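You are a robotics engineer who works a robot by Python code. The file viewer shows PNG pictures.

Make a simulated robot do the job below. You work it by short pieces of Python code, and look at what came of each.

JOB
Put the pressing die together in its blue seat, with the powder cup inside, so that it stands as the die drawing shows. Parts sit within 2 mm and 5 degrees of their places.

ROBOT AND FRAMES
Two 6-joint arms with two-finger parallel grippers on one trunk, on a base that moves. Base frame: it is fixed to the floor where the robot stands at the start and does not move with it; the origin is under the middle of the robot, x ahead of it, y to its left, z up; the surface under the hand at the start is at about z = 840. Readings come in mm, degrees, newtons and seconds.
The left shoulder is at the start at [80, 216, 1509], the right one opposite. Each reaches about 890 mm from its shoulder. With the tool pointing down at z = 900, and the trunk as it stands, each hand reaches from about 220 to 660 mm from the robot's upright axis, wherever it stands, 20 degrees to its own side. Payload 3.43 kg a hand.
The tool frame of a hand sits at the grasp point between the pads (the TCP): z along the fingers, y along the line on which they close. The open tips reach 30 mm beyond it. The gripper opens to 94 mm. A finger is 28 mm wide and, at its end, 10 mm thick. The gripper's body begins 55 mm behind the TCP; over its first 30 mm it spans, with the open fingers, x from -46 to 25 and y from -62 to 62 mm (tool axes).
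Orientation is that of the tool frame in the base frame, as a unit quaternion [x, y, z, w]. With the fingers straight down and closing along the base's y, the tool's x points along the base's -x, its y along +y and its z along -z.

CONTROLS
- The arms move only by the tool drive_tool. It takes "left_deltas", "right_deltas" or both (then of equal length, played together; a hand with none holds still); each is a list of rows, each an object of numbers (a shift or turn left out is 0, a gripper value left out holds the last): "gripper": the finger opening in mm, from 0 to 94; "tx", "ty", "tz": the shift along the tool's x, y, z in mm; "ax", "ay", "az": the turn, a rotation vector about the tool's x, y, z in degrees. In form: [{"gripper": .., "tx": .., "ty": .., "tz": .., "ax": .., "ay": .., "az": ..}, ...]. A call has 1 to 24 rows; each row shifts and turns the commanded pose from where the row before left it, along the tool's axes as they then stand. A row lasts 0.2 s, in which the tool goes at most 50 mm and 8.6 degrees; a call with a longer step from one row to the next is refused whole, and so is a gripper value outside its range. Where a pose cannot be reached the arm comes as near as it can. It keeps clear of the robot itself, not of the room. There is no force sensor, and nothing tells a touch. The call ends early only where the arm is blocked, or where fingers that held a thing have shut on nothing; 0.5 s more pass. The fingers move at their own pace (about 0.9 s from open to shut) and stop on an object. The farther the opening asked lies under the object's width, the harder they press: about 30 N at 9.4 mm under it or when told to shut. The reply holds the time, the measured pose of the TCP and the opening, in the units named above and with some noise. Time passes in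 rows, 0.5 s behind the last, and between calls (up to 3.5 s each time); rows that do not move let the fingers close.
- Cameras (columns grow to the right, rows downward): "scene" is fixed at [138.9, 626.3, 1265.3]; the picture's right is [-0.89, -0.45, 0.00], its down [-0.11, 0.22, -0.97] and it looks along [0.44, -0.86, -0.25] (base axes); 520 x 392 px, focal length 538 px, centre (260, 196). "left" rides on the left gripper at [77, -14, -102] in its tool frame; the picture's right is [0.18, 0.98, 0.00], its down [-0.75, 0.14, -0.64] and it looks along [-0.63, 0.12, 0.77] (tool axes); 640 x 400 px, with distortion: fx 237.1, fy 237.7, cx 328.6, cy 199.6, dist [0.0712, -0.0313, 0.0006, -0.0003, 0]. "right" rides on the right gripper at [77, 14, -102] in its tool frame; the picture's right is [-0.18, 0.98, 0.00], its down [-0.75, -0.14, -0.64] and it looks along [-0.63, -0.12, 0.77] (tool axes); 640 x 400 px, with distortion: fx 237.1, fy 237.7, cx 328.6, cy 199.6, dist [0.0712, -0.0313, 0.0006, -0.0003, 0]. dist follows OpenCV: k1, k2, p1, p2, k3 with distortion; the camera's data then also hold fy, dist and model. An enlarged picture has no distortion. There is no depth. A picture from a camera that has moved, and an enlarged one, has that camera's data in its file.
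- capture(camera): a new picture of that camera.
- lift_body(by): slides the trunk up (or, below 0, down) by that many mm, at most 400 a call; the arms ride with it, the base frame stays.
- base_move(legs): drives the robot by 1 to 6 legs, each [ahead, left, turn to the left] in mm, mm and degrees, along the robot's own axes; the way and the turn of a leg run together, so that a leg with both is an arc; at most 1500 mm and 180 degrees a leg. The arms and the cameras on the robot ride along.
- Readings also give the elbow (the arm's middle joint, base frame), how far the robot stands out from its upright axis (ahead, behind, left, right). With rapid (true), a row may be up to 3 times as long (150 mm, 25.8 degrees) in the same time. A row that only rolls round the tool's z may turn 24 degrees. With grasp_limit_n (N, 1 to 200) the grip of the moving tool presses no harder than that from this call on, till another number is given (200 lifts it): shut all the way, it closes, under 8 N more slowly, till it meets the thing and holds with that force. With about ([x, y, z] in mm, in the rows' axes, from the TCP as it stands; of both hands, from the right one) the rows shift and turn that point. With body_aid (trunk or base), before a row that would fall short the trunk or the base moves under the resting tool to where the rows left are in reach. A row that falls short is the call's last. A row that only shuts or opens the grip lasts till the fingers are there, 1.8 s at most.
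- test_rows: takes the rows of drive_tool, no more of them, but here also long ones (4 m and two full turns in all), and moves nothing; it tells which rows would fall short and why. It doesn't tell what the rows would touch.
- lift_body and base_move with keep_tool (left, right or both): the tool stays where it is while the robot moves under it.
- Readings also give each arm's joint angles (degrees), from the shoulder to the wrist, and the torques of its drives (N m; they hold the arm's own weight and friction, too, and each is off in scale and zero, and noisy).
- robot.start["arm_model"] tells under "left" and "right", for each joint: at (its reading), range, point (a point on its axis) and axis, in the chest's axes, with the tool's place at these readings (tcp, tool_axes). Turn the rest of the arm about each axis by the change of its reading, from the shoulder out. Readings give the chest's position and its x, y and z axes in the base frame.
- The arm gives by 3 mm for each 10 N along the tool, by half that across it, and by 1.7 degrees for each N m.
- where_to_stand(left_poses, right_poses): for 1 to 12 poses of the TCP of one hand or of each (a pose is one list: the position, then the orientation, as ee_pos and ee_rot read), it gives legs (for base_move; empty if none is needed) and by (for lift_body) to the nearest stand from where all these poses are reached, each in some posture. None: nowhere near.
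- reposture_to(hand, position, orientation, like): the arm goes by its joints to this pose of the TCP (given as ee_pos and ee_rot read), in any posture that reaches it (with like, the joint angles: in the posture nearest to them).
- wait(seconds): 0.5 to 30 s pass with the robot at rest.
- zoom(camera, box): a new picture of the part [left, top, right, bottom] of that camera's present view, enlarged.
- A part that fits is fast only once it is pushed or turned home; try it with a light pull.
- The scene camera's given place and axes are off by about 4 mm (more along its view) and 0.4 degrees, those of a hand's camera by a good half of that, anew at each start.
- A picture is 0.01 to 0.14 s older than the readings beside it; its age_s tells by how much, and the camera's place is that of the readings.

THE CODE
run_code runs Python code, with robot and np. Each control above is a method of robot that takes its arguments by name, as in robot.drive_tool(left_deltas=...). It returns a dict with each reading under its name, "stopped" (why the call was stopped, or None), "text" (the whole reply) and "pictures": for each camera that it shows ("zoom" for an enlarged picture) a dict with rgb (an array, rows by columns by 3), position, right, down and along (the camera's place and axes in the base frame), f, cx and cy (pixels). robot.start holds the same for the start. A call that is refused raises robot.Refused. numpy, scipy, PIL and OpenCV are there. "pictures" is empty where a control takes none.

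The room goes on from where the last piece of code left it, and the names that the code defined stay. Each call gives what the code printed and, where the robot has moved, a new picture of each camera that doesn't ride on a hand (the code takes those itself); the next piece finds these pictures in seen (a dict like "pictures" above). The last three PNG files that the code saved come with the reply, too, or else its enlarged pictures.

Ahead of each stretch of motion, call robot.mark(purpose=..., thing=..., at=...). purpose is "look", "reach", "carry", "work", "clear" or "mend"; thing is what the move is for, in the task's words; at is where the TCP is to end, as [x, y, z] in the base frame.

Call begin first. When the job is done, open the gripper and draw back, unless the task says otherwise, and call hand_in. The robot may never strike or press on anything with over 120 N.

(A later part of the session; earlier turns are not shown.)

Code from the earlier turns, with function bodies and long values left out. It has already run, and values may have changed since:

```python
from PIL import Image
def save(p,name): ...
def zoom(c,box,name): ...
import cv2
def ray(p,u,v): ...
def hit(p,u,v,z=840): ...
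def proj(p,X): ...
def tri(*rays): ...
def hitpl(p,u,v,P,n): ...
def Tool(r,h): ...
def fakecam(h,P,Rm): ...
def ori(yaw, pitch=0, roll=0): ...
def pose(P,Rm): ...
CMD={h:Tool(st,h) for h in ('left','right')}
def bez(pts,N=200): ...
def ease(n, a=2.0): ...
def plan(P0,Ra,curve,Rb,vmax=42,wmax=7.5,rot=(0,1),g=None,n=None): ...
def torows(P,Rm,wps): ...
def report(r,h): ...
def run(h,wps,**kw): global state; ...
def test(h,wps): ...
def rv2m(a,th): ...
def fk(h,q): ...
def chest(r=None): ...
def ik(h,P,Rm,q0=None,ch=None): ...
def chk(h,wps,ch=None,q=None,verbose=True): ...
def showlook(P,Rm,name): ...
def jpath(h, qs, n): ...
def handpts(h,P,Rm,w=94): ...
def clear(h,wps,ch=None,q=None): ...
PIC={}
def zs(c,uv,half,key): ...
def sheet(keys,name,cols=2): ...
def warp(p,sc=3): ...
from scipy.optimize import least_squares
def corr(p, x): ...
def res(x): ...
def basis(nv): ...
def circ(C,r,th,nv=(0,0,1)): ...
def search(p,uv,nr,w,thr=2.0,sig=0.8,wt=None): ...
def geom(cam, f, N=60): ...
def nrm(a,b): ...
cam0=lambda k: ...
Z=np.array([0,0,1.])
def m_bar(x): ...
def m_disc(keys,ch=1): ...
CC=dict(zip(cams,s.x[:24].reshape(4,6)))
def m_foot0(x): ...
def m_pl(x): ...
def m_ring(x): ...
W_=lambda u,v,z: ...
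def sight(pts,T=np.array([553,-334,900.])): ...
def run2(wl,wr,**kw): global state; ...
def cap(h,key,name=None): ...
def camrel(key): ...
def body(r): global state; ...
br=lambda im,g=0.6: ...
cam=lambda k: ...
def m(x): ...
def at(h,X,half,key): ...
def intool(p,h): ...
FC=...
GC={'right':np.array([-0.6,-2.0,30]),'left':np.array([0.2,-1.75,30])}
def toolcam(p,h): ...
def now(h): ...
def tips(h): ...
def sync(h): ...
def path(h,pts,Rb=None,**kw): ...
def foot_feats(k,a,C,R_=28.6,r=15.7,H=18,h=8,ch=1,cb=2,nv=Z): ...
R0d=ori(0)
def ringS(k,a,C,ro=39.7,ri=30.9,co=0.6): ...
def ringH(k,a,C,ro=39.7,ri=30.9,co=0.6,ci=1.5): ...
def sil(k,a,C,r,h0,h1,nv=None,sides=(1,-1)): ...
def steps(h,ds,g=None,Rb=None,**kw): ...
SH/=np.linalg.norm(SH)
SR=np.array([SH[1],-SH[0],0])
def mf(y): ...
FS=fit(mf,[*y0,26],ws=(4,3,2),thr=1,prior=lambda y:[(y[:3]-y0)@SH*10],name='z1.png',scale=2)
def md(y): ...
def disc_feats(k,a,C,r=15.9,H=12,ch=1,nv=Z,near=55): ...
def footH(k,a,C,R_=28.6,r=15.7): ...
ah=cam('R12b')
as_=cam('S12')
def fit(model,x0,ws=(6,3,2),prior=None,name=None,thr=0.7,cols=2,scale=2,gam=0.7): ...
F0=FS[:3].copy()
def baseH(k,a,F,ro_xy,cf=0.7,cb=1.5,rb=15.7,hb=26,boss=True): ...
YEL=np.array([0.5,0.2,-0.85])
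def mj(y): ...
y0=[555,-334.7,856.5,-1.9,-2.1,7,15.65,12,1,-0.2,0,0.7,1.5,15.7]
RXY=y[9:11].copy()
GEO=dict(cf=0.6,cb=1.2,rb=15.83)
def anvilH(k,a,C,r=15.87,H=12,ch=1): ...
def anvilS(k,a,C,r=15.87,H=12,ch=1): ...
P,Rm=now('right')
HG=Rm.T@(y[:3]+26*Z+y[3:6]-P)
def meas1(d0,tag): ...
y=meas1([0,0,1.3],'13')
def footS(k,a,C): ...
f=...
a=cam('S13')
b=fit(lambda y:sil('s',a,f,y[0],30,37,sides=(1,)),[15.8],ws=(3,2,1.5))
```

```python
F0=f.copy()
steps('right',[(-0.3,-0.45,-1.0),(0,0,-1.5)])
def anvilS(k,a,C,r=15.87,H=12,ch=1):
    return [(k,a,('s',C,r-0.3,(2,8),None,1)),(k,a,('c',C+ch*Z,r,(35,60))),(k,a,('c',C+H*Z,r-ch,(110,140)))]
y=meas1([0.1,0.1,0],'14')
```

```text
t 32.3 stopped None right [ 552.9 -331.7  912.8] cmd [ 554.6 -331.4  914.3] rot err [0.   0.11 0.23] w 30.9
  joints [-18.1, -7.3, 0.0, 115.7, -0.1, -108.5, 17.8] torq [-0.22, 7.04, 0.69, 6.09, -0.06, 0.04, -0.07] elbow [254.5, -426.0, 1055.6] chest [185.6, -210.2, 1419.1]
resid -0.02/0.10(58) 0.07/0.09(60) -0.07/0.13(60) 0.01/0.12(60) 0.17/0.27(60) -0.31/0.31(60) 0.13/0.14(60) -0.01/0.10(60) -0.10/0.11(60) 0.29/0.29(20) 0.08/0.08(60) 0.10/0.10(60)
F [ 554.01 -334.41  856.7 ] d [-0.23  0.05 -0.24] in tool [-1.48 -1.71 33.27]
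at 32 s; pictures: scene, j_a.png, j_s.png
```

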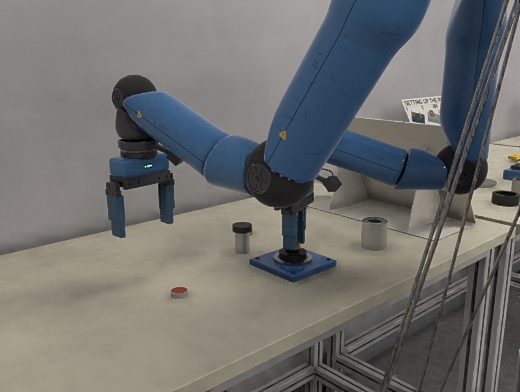

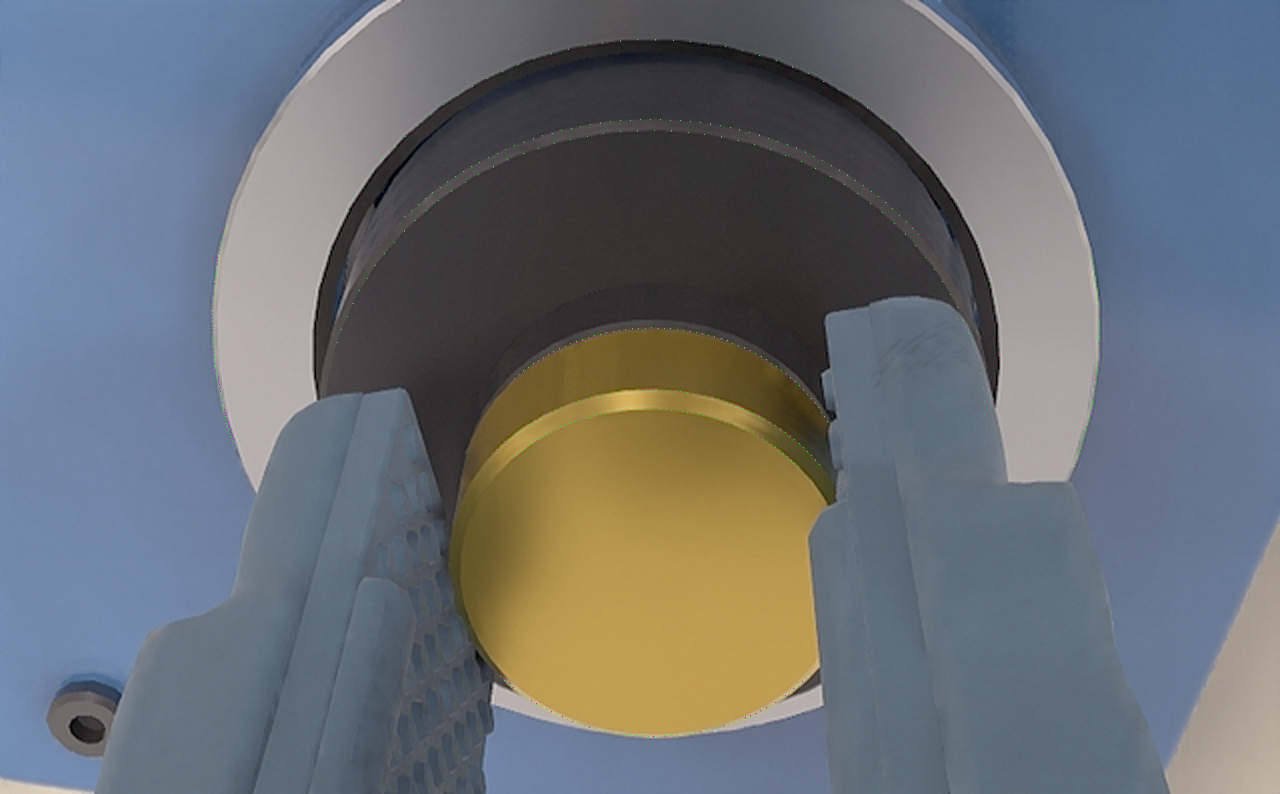

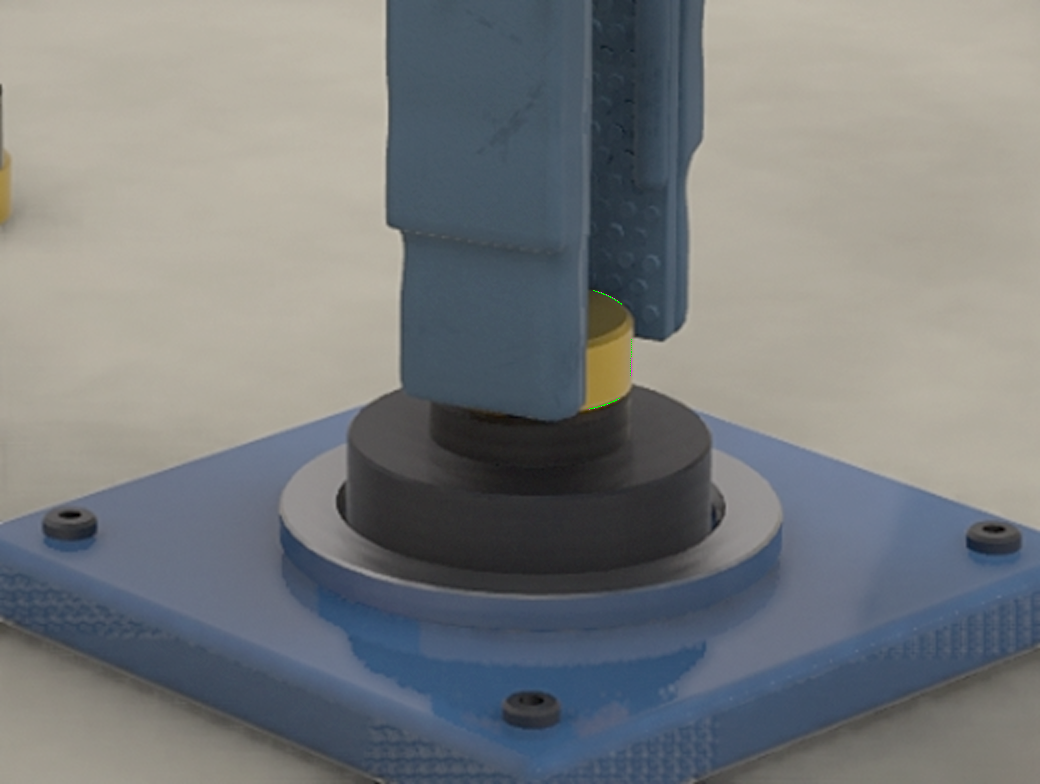

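```python
robot.mark(purpose='clear',thing='anvil',at=[660,-525,940])
steps('right',[(0,0,0)],g=54)
y=meas1([0,0,0],'15')
P=CMD['right'][0]
wR=path('right',[P+38*Z,P+[25,-50,40],[660,-525,940]],R0d,n=9)
CUP=np.array([680,-111.5,843.0]);RL=ori(-10)
sync('left');Pp=CUP+32*Z-RL@GC['left']
wL=path('left',[Pp+45*Z,Pp],RL,n=9,g=(94,54))
clear('right',wR)
t=robot.test_rows(left_deltas=torows(*CMD['left'],wL+[(np.array([620,-220,950.]),RL,None),(np.array([553,-333,925.]),RL,None)]),right_deltas=torows(*CMD['right'],wR+[wR[-1]]*2));print(t['text'])
if 'every row' in t['text']:
    robot.mark(purpose='reach',thing='powder cup',at=[680,-110,875])
    run2(wL,wR)
    cap('left','L16','left.png');at('left',CUP+6*Z,54,'L16_c');zs('scene',(292,248),40,'S16');zs('scene',(179,280),40,'S16c')
    sheet(['S16','S16c','L16_c'],'z1.png',3)
```

```text
t 33.4 stopped None right [ 553.  -332.7  913.9] cmd [ 554.6 -331.4  914.3] rot err [0.   0.11 0.23] w 53.8
  joints [-18.1, -7.3, 0.0, 115.5, -0.1, -108.4, 17.8] torq [0.02, 7.33, 0.31, 5.99, -0.11, 0.02, -0.02] elbow [254.5, -426.0, 1055.6] chest [185.8, -210.2, 1419.0]
resid -0.06/0.15(60) 0.08/0.16(60) -0.01/0.11(56) 0.15/0.15(8) 0.24/0.27(56) -0.33/0.33(60) 0.08/0.13(60) -0.04/0.14(59) -0.23/0.25(60) 0.37/0.37(20) 0.11/0.11(60) 0.13/0.13(60)
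F [ 555.88 -334.58  855.08] d [-0.22  0.08 -0.17] in tool [-1.32 -1.7  32.8 ]
sync left [-2.39 -0.06 -0.82] [-0.05  0.12  0.06]
[ 555. -332.  923.] [ -18.   -7.  117.    0. -110.   18.] e0.0 m5 hand 354 arm 235 elb [ 259. -428. 1055.] low 893
[ 563. -348.  940.] [ -15.   -6.  119.    0. -113.   15.] e0.0 m2 hand 338 arm 236 elb [ 266. -425. 1055.] low 910
[ 578. -377.  947.] [  -9.   -4.  118.    0. -114.    9.] e0.0 m1 hand 315 arm 236 elb [ 277. -424. 1055.] low 917
[ 595. -407.  948.] [  -3.   -2.  116.    0. -114.    3.] e0.0 m1 hand 293 arm 235 elb [ 291. -424. 1056.] low 918
[ 611. -436.  947.] [   2.    1.  113.    0. -114.   -2.] e0.0 m1 hand 273 arm 233 elb [ 306. -427. 1057.] low 917
[ 627. -466.  945.] [   6.    3.  110.    0. -113.   -6.] e0.0 m2 hand 254 arm 229 elb [ 322. -432. 1059.] low 915
[ 644. -496.  943.] [  10.    6.  106.    0. -112.  -10.] e0.0 m3 hand 235 arm 224 elb [ 340. -439. 1063.] low 913
[ 656. -518.  941.] [  13.    9.  102.    0. -111.  -13.] e0.0 m4 hand 222 arm 220 elb [ 354. -447. 1067.] low 911
[ 660. -525.  940.] [  14.   10.  101.    0. -111.  -14.] e0.0 m4 hand 217 arm 219 elb [ 359. -449. 1068.] low 910
every row is in reach
t 35.7 stopped None left [ 680.2 -109.   907.4] cmd [ 680.5  -109.81  905.  ] rot err [ 0.11 -0.01 -0.21] w 53.9
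  joints [-15.5, 12.3, 0.0, 91.4, -0.1, -103.8, 5.1] torq [-0.45, 12.7, 0.59, 7.89, 0.05, -0.08, 0.12] elbow [372.8, -26.2, 1074.9] chest [185.6, -210.2, 1419.0]
t 35.7 stopped None right [ 659.5 -526.6  939.6] cmd [ 660. -525.  940.] rot err [0.   0.11 0.23] w 53.8
  joints [14.2, 9.6, 0.0, 101.1, -0.1, -110.8, -14.5] torq [-0.82, 11.99, 0.17, 6.41, -0.15, 0.05, -0.02] elbow [361.1, -451.3, 1068.2] chest [185.6, -210.2, 1419.0]
at 36 s; pictures: scene, j_s.png, left.png, z1.png
```

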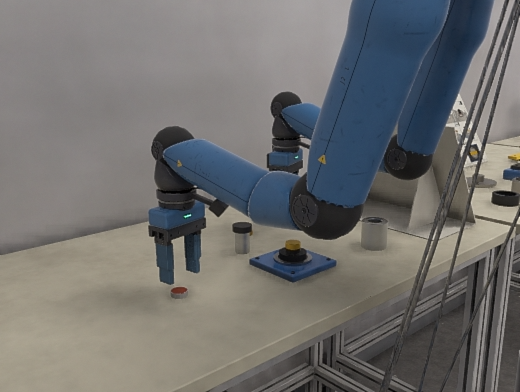

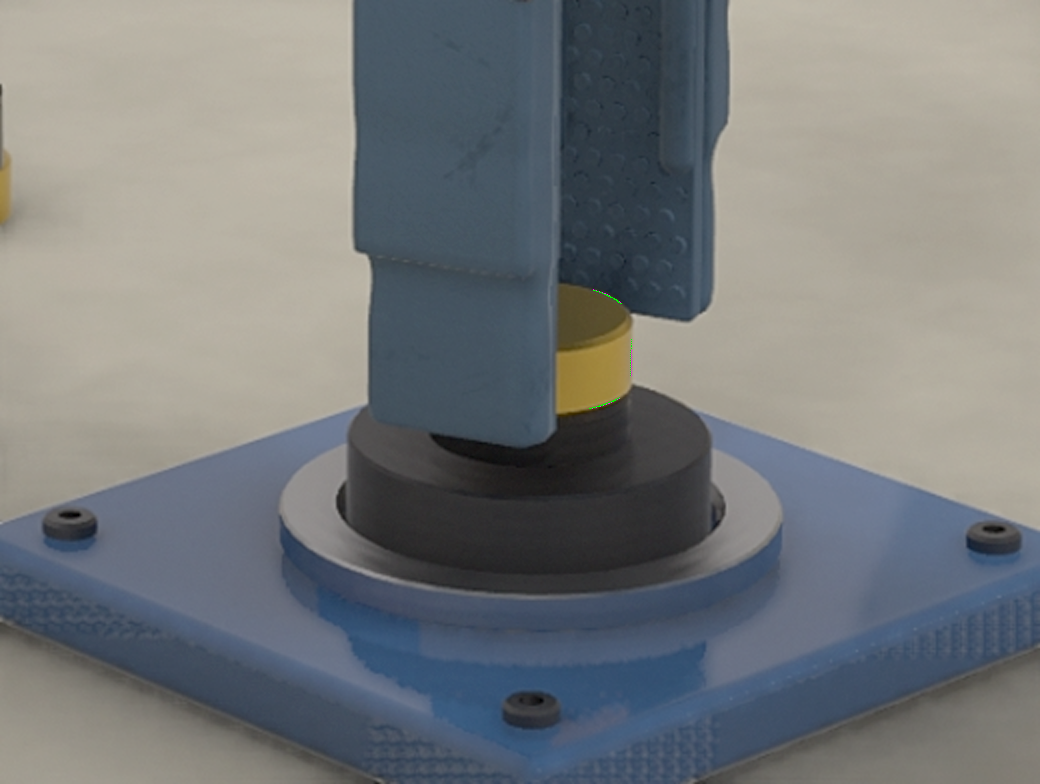

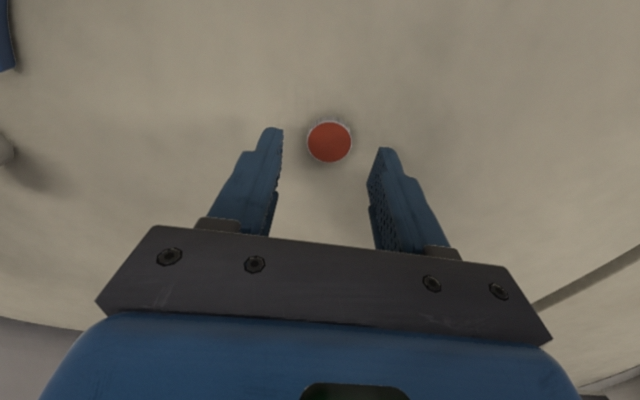

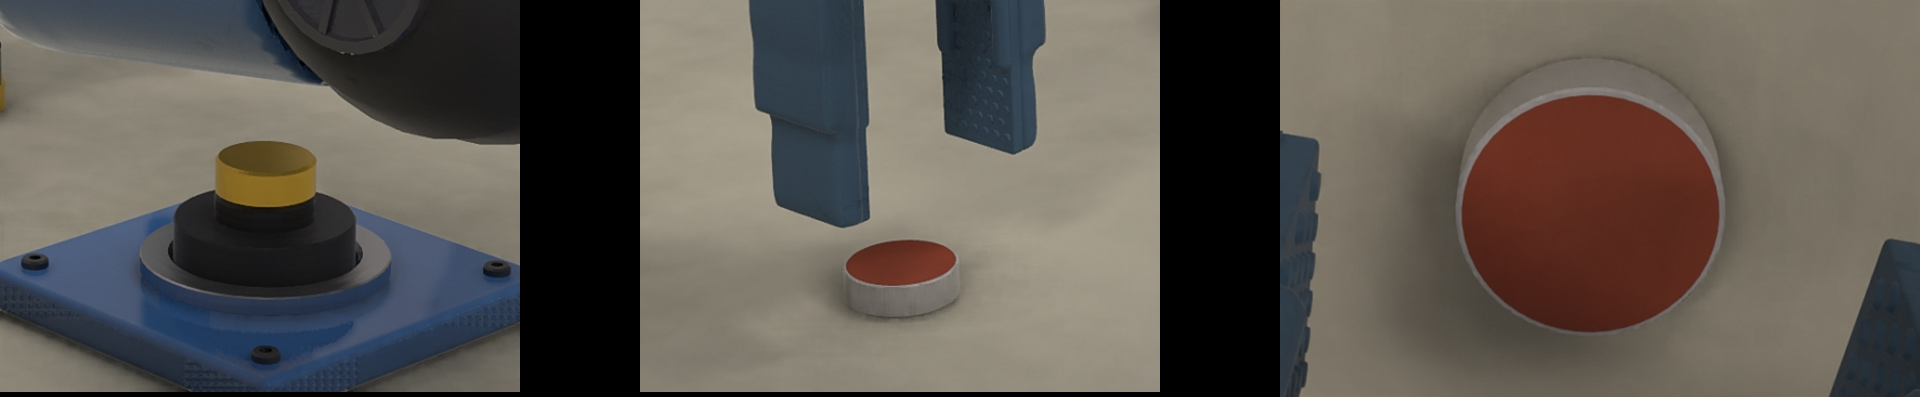

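```python
for z in (30,28,27,26):
    c=np.array([hit(corr(intool(PIC[k],'left'),CC['L']),*uv,z) for k,uv in FC['left']]);print(z,c.mean(0),c[2:,1].mean()-c[:2,1].mean())
RED=np.array([0.2,-0.7,-0.68])
a=cam('S16c');c0=np.array([678.9,-110.9,843.4])
cs_=fit(lambda y:[('s',a,('c',y[:3]+10*Z,y[3],(-180,180)),RED),('s',a,('c',y[:3]+y[5]*Z,y[4],(-70,70)),1)]+sil('s',a,y[:3],y[4],2,8),[*c0,15.1,15.8,0.5],ws=(4,2,1.5),prior=lambda y:[(y[:3]-c0)@SH*10],name='c');print('scene cup',cs_)
ah=cam('L16_c')
ch_=fit(lambda y:[('a',ah,('c',y[:3]+10*Z,cs_[3],(-180,180)),RED)],CUP,ws=(16,6,3,1.5));print(ch_)
ch_=fit(lambda y:[('a',ah,('c',y[:3]+10*Z,cs_[3],(-180,180)),RED),('a',ah,('c',y[:3]+y[4]*Z,y[3],(-180,180)),[0,0,1]),('a',ah,('c',y[:3]+y[5]*Z,y[3],(-60,60)),[0,0,1])],[*ch_,15.8,9.7,0.5],ws=(3,2,1.5),name='c');print(ch_)
P,Rm=now('left');print('in tool',Rm.T@(ch_[:3]-P))
c=np.array([hit(corr(intool(PIC[k],'left'),CC['L']),*uv,27.2) for k,uv in FC['left']]);GC['left']=c.mean(0);print(GC['left'],ch_[:3]-tips('left'))
im=cv2.resize(a['rgb'],None,fx=2,fy=2,interpolation=cv2.INTER_CUBIC)
for sx in (-14,14):
    for sy in (-28,28):
        u,v=proj(a,P+Rm@(GC['left']+[sx,sy,0])+(cs_[:3]-ch_[:3]))[0]*2;cv2.circle(im,(int(u),int(v)),2,(255,0,0),-1)
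Image.fromarray(im).save('z2.png')
```

```text
30 [-0.53 -1.71 30.  ] 98.20770972707888
28 [ 0.61 -1.93 28.  ] 96.70165649432404
27 [ 1.18 -2.03 27.  ] 95.94862987794663
26 [ 1.76 -2.14 26.  ] 95.19560326156922
resid -0.01/0.06(60) -0.03/0.09(60) -0.03/0.04(20) 1.18/1.18(20)
scene cup [ 679.   -110.86  843.3    15.11   15.97    1.2 ]
resid -0.00/0.05(60)
[ 680.35 -112.96  844.36]
resid -0.00/0.05(60) -0.02/0.17(60) 0.02/0.07(60)
[ 680.35 -112.96  844.36   15.85    9.57    1.08]
in tool [-0.72 -0.79 61.95]
[ 1.07 -2.01 27.2 ] [  1.99   0.89 -34.75]
at 36 s; pictures: c_s.png, c_a.png, z2.png
```

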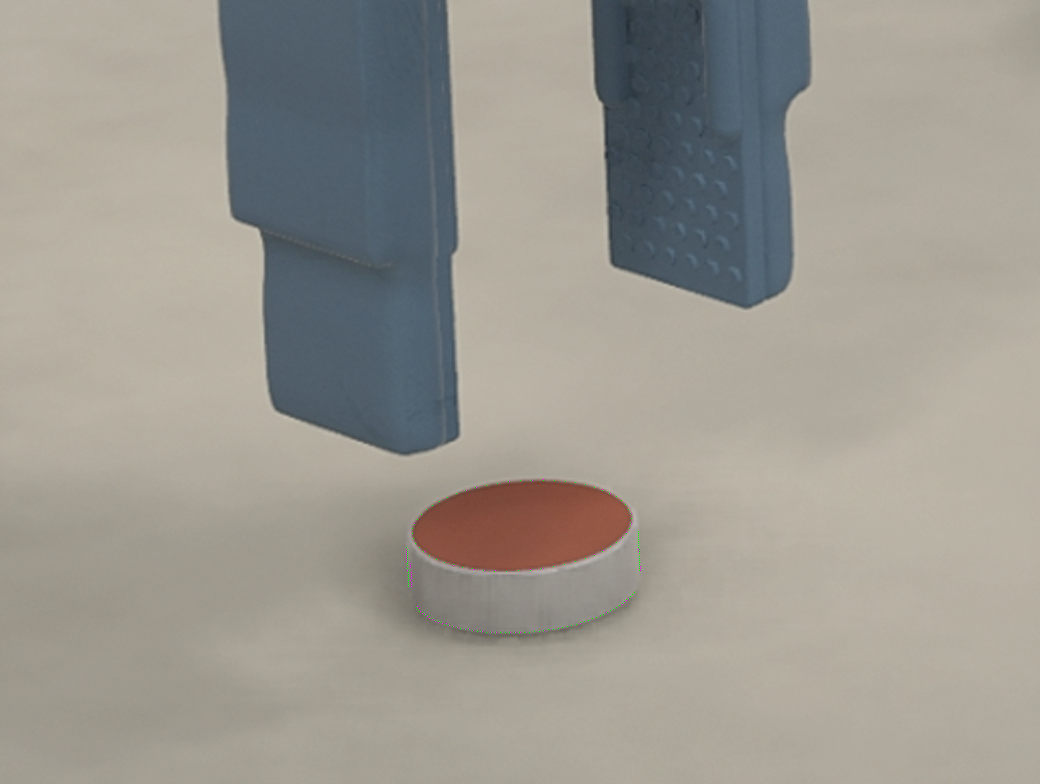

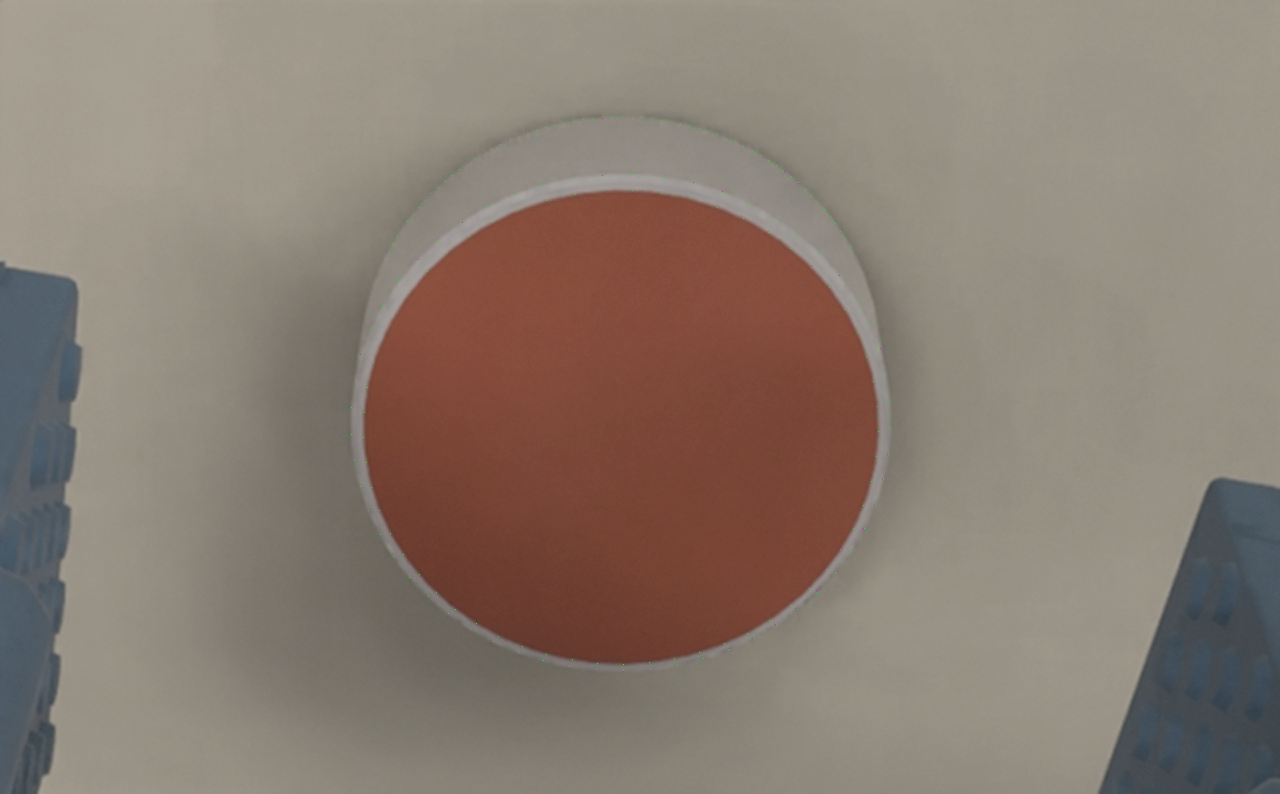

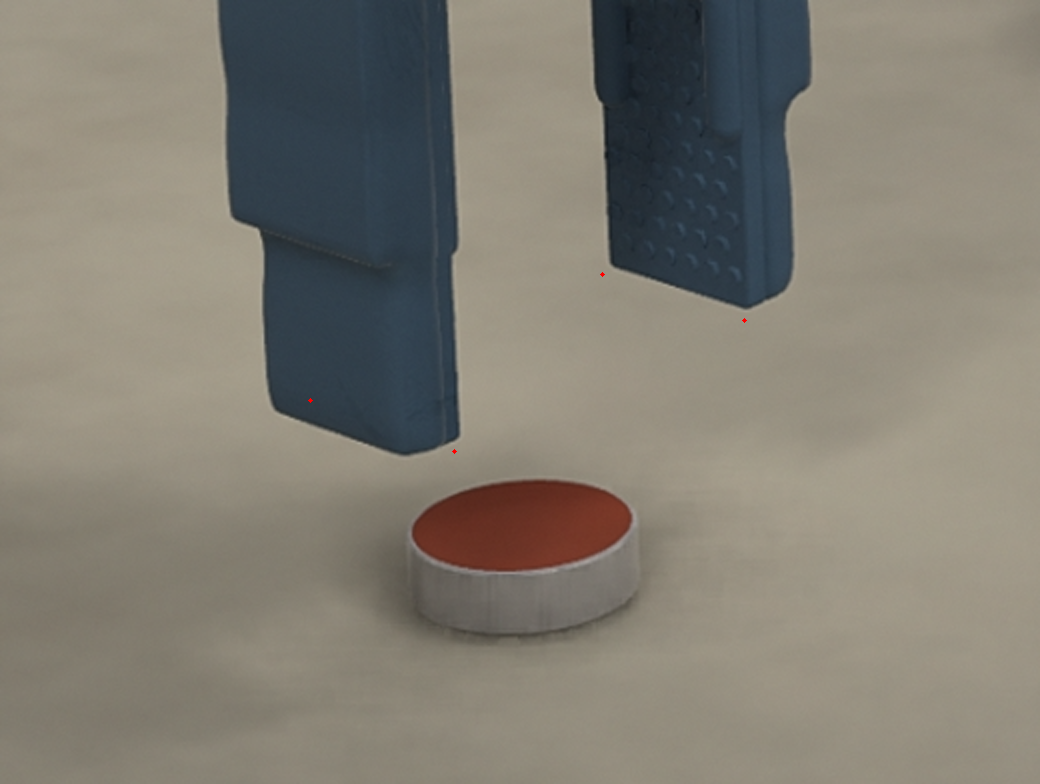

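```python
P,Rm=CMD['left'];Q=P+[2.5,0.9,-33.0]
w=path('left',[Q+15*Z,Q],vmax=12,g=(54,44))
run('left',w+[(Q,Rm,0)],grasp_limit_n=8)
P,Rm=now('left');print(P)
at('left',P+Rm@[1,-2,24],54,'L17_c');zs('scene',(179,284),40,'S17')
def cupH(k,a,C,nv=Z): return [(k,a,('c',C+10*nv,15.11,(-60,65),nv),RED),(k,a,('c',C+10*nv,15.11,(115,240),nv),RED)]
def cupHb(k,a,C,nv=Z): return [(k,a,('c',C+1.1*nv,15.85,(-50,50),nv),[0,0,1])]
ah=cam('L17_c')
x=fit(lambda y:cupH('a',ah,y),P+Rm@[1,-2,29],ws=(14,6,3,1.5),name='c');HC=Rm.T@(x-P);print(x,HC)
a=cam('S17')
c2=fit(lambda y:[('s',a,('c',y[:3]+10*Z,15.11,(30,170)),RED)],cs_[:3],ws=(4,2,1.5),prior=lambda y:[(y[:3]-c0)@SH*10],name='c');print(c2-cs_[:3])
```

```text
t 38.2 stopped None left [ 682.9 -109.   873.2] cmd [ 683.   -108.91  872.  ] rot err [0.25 0.21 0.36] w 31.2
  joints [-15.3, 12.4, 0.0, 85.2, -0.1, -98.0, 5.4] torq [-1.07, 12.58, 0.56, 7.14, 0.09, 0.02, 0.17] elbow [375.5, -26.2, 1075.0] chest [185.7, -210.2, 1419.0]
[ 682.33 -109.83  872.91]
resid 0.03/0.19(60) -0.03/0.27(60)
[ 680.4  -111.7   843.97] [ 1.43 -2.22 28.94]
resid -0.11/0.18(60)
[ 0.02  0.01 -0.01]
at 38 s; pictures: scene, c_a.png, c_s.png
```

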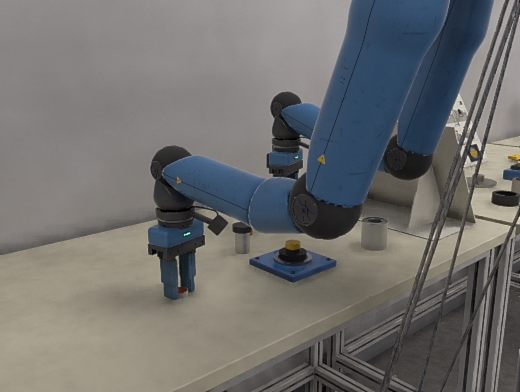

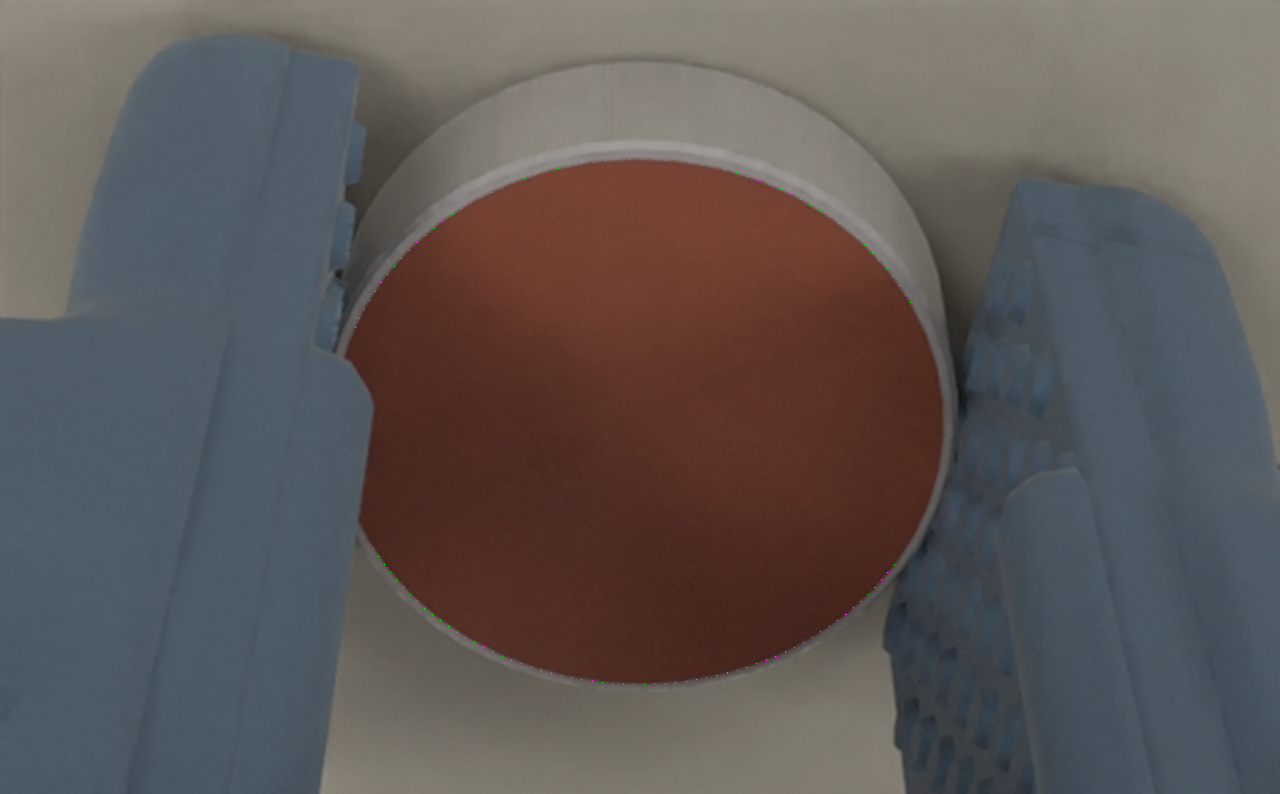

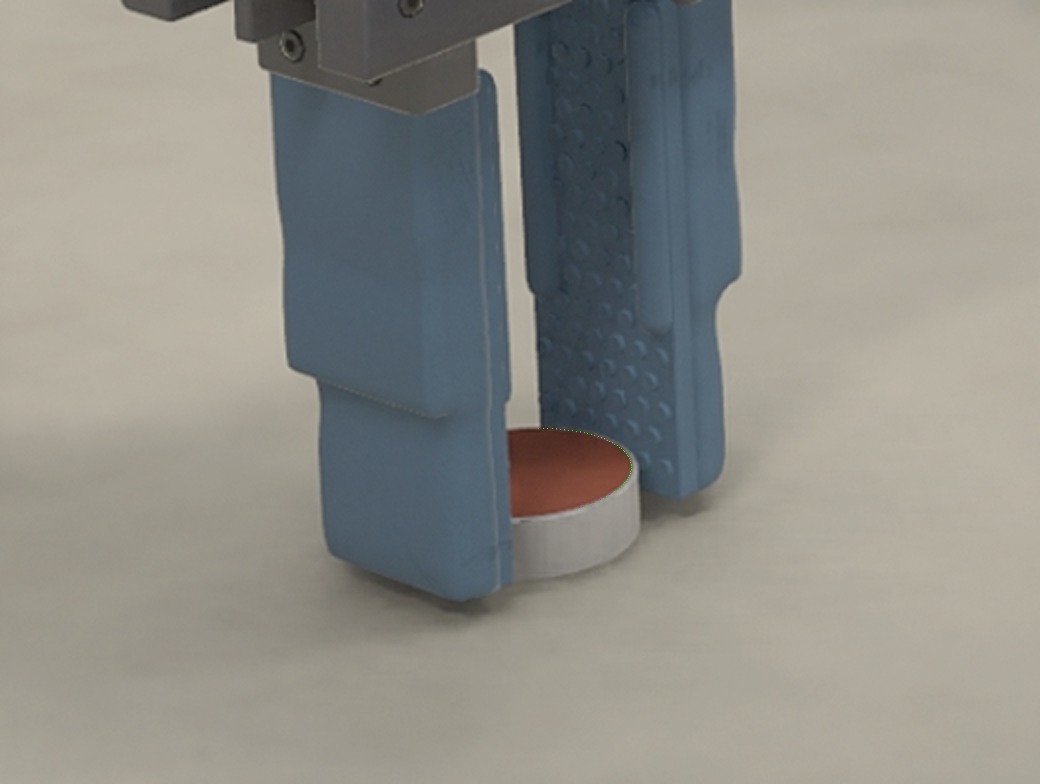

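```python
Ph=np.array([554.4,-335.4,902.0])-RL@HC;P=CMD['left'][0]
w=path('left',[P+75*Z,[615,-222,975],Ph+[0,0,38],Ph],RL,vmax=32)
clear('left',w);t=test('left',w)
if 'every row' in t['text']:
    robot.mark(purpose='carry',thing='powder cup',at=[float(a) for a in Ph-6*Z])
    run('left',w)
    P,Rm=now('left');print(P)
    at('left',P+Rm@[6,-2,42],80,'L18');zs('scene',(292,246),40,'S18');ah=cam('L18')
    x=fit(lambda y:cupH('a',ah,y),P+Rm@HC,ws=(6,3,1.5),name='c');print(x,Rm.T@(x-P))
    Image.fromarray(br(cv2.resize(PIC['S18']['rgb'],None,fx=2,fy=2,interpolation=cv2.INTER_CUBIC))).save('z1.png')
```

```text
[ 683. -109.  880.] [-15.  12.  86.  -0. -99.   5.] e0.0 m16 hand 606 arm 633 elb [ 375.  -24. 1073.] low 850
[ 679. -116.  901.] [ -16.   12.   90.   -0. -103.    6.] e0.0 m12 hand 594 arm 629 elb [ 374.  -26. 1073.] low 871
[ 668. -135.  923.] [ -19.   12.   95.   -0. -107.    9.] e0.0 m8 hand 570 arm 617 elb [ 370.  -31. 1072.] low 893
[ 654. -158.  938.] [ -23.   12.   98.   -0. -109.   13.] e0.0 m6 hand 542 arm 596 elb [ 367.  -37. 1072.] low 908
[ 640. -183.  948.] [ -27.   12.  100.   -0. -111.   17.] e0.0 m4 hand 512 arm 568 elb [ 364.  -44. 1072.] low 918
[ 625. -209.  955.] [ -31.   12.  101.   -0. -113.   21.] e0.0 m2 hand 481 arm 539 elb [ 361.  -51. 1072.] low 925
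[ 610. -236.  959.] [ -35.   12.  101.   -0. -113.   25.] e0.0 m2 hand 451 arm 510 elb [ 359.  -60. 1073.] low 929
[ 595. -262.  960.] [ -39.   13.  100.   -0. -113.   29.] e0.0 m2 hand 421 arm 480 elb [ 357.  -69. 1075.] low 930
[ 580. -289.  958.] [ -43.   14.   98.   -0. -112.   33.] e0.0 m3 hand 391 arm 449 elb [ 356.  -79. 1077.] low 928
[ 566. -316.  952.] [ -47.   15.   96.    0. -111.   37.] e0.0 m4 hand 363 arm 419 elb [ 354.  -89. 1079.] low 922
[ 557. -332.  938.] [ -49.   16.   93.    0. -108.   39.] e0.0 m7 hand 347 arm 399 elb [ 352.  -95. 1080.] low 908
[ 556. -333.  931.] [ -49.   15.   91.    0. -107.   39.] e0.0 m8 hand 347 arm 397 elb [ 351.  -95. 1080.] low 901
12 rows
every row is in reach
t 41.0 stopped None left [ 555.2 -334.7  931.7] cmd [ 556.2  -333.46  930.94] rot err [-0.    0.   -0.21] w 31.2
  joints [-49.5, 15.4, 0.0, 91.8, 0.0, -107.2, 39.2] torq [-0.53, 12.94, 0.61, 8.02, 0.17, 0.01, 0.14] elbow [349.8, -93.4, 1078.8] chest [186.0, -210.3, 1419.0]
[ 555.58 -336.41  931.33]
resid 0.01/0.10(60) -0.05/0.16(60)
[ 553.58 -338.3   902.74] [ 1.64 -2.22 28.59]
at 41 s; pictures: scene, c_a.png, z1.png
```

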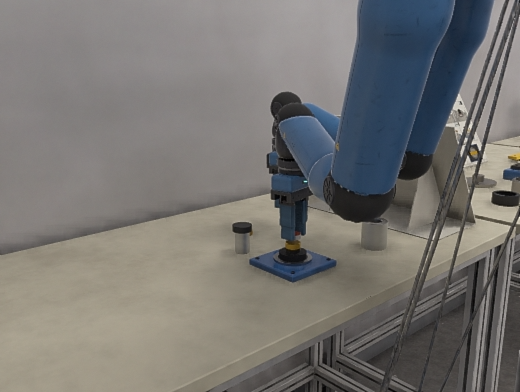

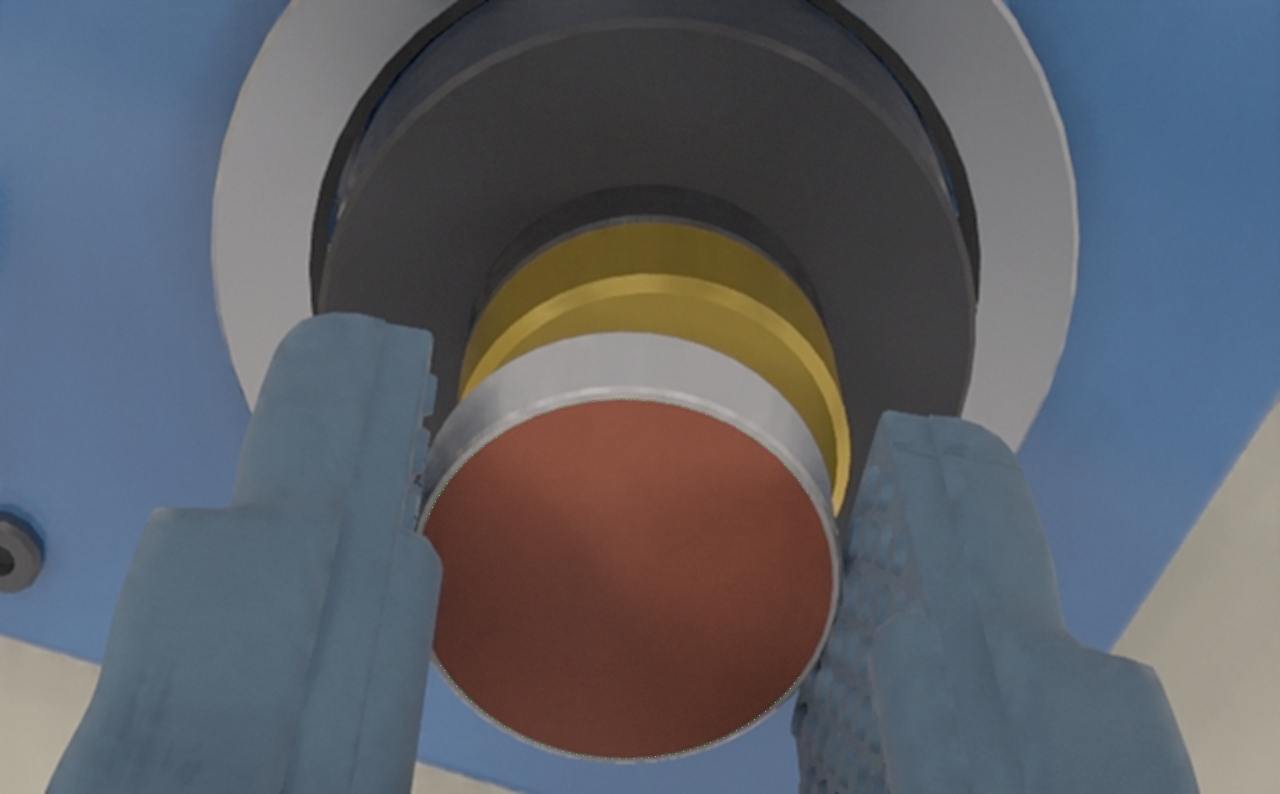

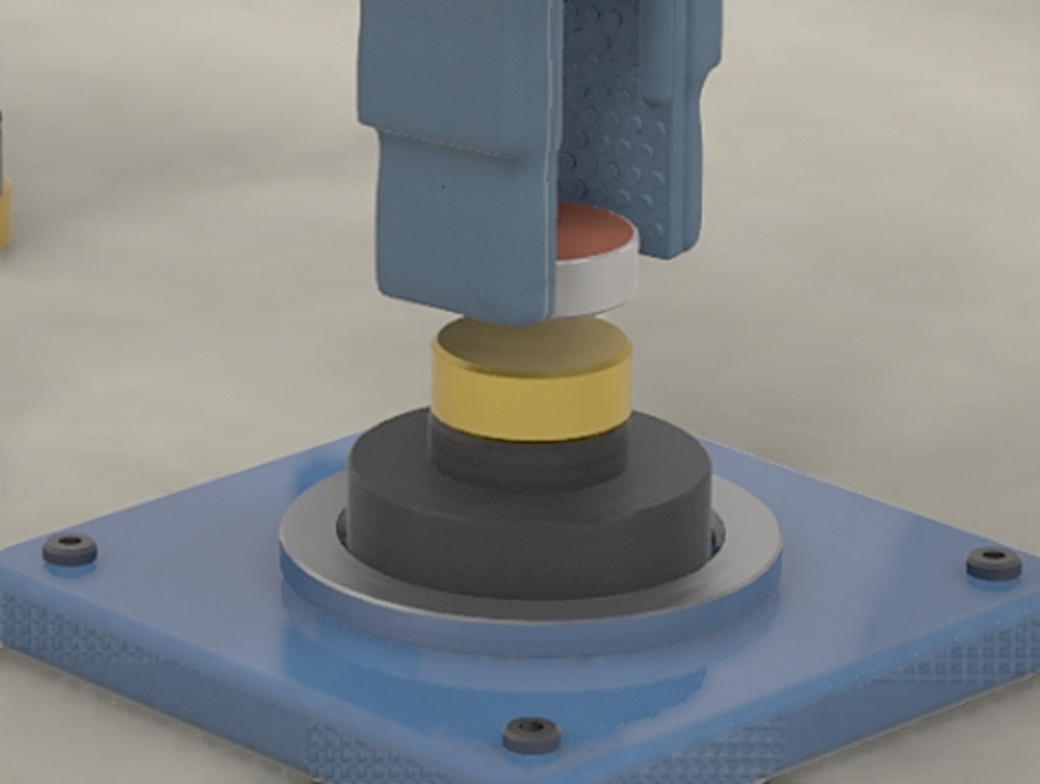

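```python
A1=np.array([-0.22,0.07,25.85])
def baseL(k,a,F):
    Cr=F+np.array([RXY[0],RXY[1],5.7])
    return [(k,a,('c',F+18*Z,28.05,(-70,85)),-1),(k,a,('c',Cr,30.86,(-75,85)),-1),(k,a,('c',Cr-0.5*Z,39.7,(-95,-60)),[1,0,0]),(k,a,('c',Cr-0.5*Z,39.7,(60,95)),[1,0,0]),(k,a,('c',F+A1+Z,15.87,(-55,60)),YEL)]
def cupS(k,a,C): return [(k,a,('c',C+10*Z,15.11,(20,160)),RED),(k,a,('c',C+1.1*Z,15.87,(20,70)),[0,0,1])]
def meas2(d0,tag,ws=(12,6,3,1.5)):
    P,Rm=now('left');at('left',P+Rm@[5,-2,40],80,'L'+tag);zs('scene',(292,246),40,'S'+tag)
    ah=cam('L'+tag);as_=cam('S'+tag);d0=np.array(d0,float);h=37.85*Z
    def mj(y): return baseL('a',ah,y[:3])+cupH('a',ah,y[:3]+h+y[3:6])+cupS('s',as_,F0+h+y[3:6])
    y=fit(mj,[*(P+Rm@HC-h-d0),*d0],ws=ws,name='j');print('F',y[:3],'d',y[3:],'in tool',Rm.T@(y[:3]+h+y[3:6]-P))
    y2=fit(lambda y:mj(y)[:-2],y,ws=(2,1.5));print('hand only d',y2[3:],'SR',y2[3:]@SR,'joint SR',y[3:]@SR)
    return y
HC=Rm.T@(x-P)
y=meas2([-0.2,-1.8,6.5],'18')
```

```text
resid 0.05/0.18(53) -0.03/0.21(32) 0.21/0.28(60) 0.03/0.31(60) -0.25/0.25(60) 0.07/0.12(60) -0.13/0.21(60) -0.22/0.22(60) -0.51/0.51(60)
F [ 553.37 -336.24  857.72] d [ 0.18 -2.06  7.25] in tool [ 1.67 -2.22 28.52]
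resid 0.14/0.20(53) -0.05/0.24(32) 0.11/0.31(60) -0.10/0.28(60) -0.13/0.13(60) 0.02/0.08(60) -0.04/0.16(60)
hand only d [ 0.22 -2.06  7.05] SR 0.6103398183587923 joint SR 0.6497539228863483
at 41 s; pictures: j_a.png, j_s.png
```

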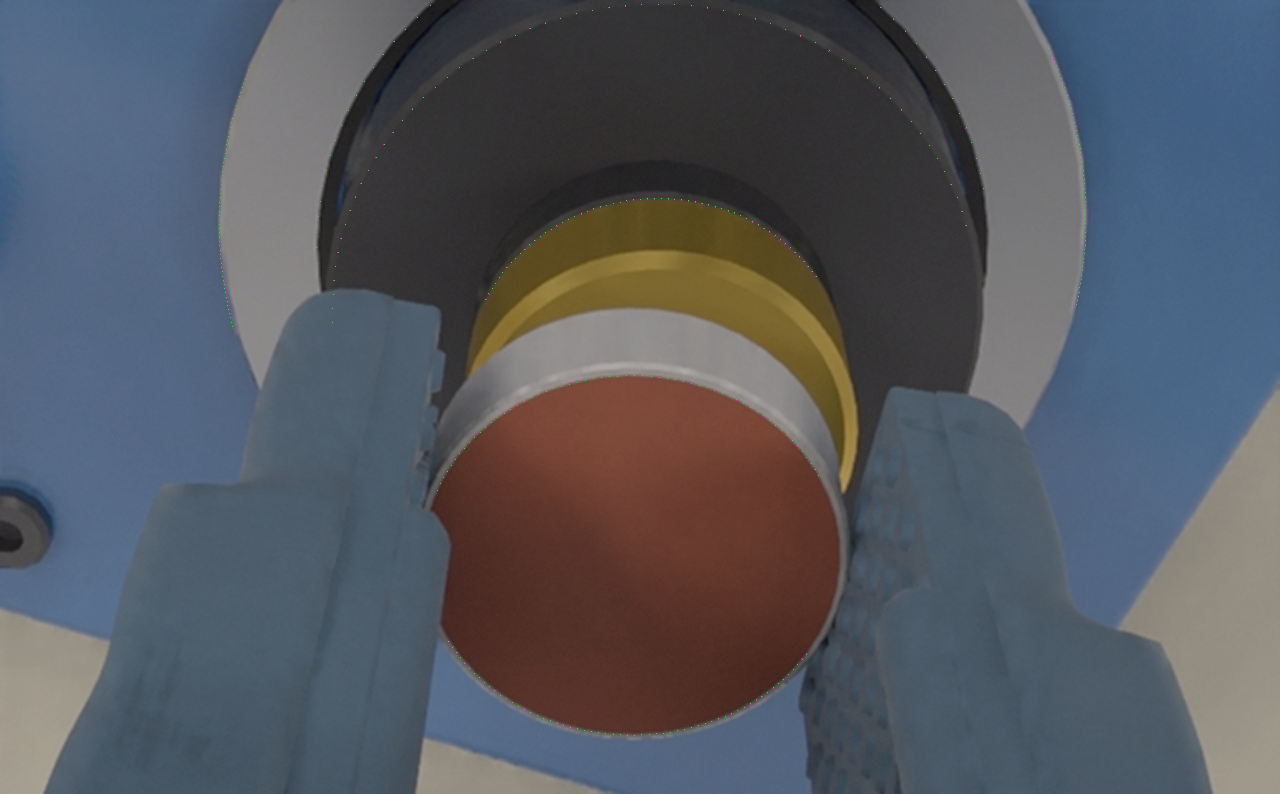

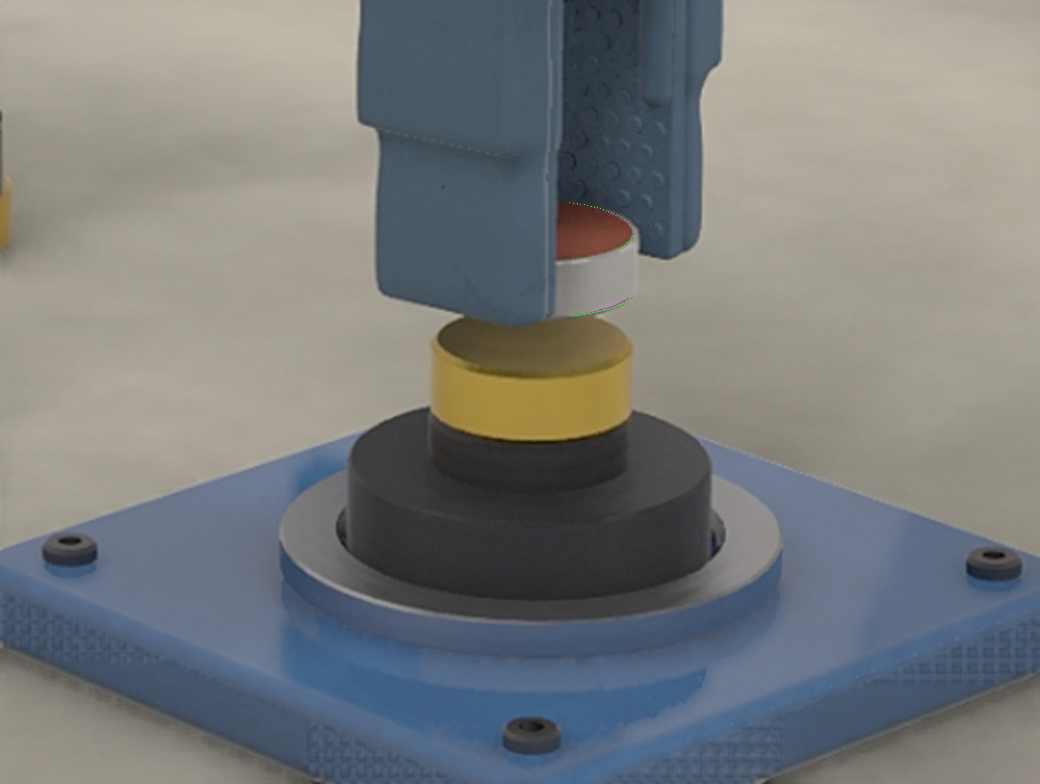

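```python
steps('left',[(-0.15,1.1,-2.2),(-0.15,0.95,-2.2),(0,0,-1.3)])
y=meas2([0,0,1.5],'19')
```

```text
t 41.9 stopped None left [ 556.3 -330.8  926.2] cmd [ 555.9  -331.41  925.24] rot err [-0.    0.   -0.21] w 31.2
  joints [-49.1, 14.9, 0.0, 91.5, 0.0, -106.4, 38.9] torq [-0.37, 13.75, 0.66, 7.43, 0.06, 0.01, 0.1] elbow [349.1, -93.2, 1077.6] chest [185.7, -210.4, 1419.0]
resid 0.04/0.16(59) -0.06/0.26(36) 0.06/0.23(60) -0.19/0.27(60) -0.16/0.18(60) 0.12/0.13(60) 0.01/0.12(60) -0.22/0.22(60) 0.03/0.05(60)
F [ 553.82 -335.02  858.64] d [0.22 1.18 1.39] in tool [ 1.56 -2.19 28.73]
resid 0.07/0.16(59) -0.02/0.28(36) 0.08/0.23(60) -0.15/0.30(60) -0.14/0.16(60) 0.02/0.08(60) -0.06/0.15(60)
hand only d [0.14 1.18 1.52] SR -0.5956016058045401 joint SR -0.6719892809017646
at 42 s; pictures: scene, j_a.png, j_s.png
```

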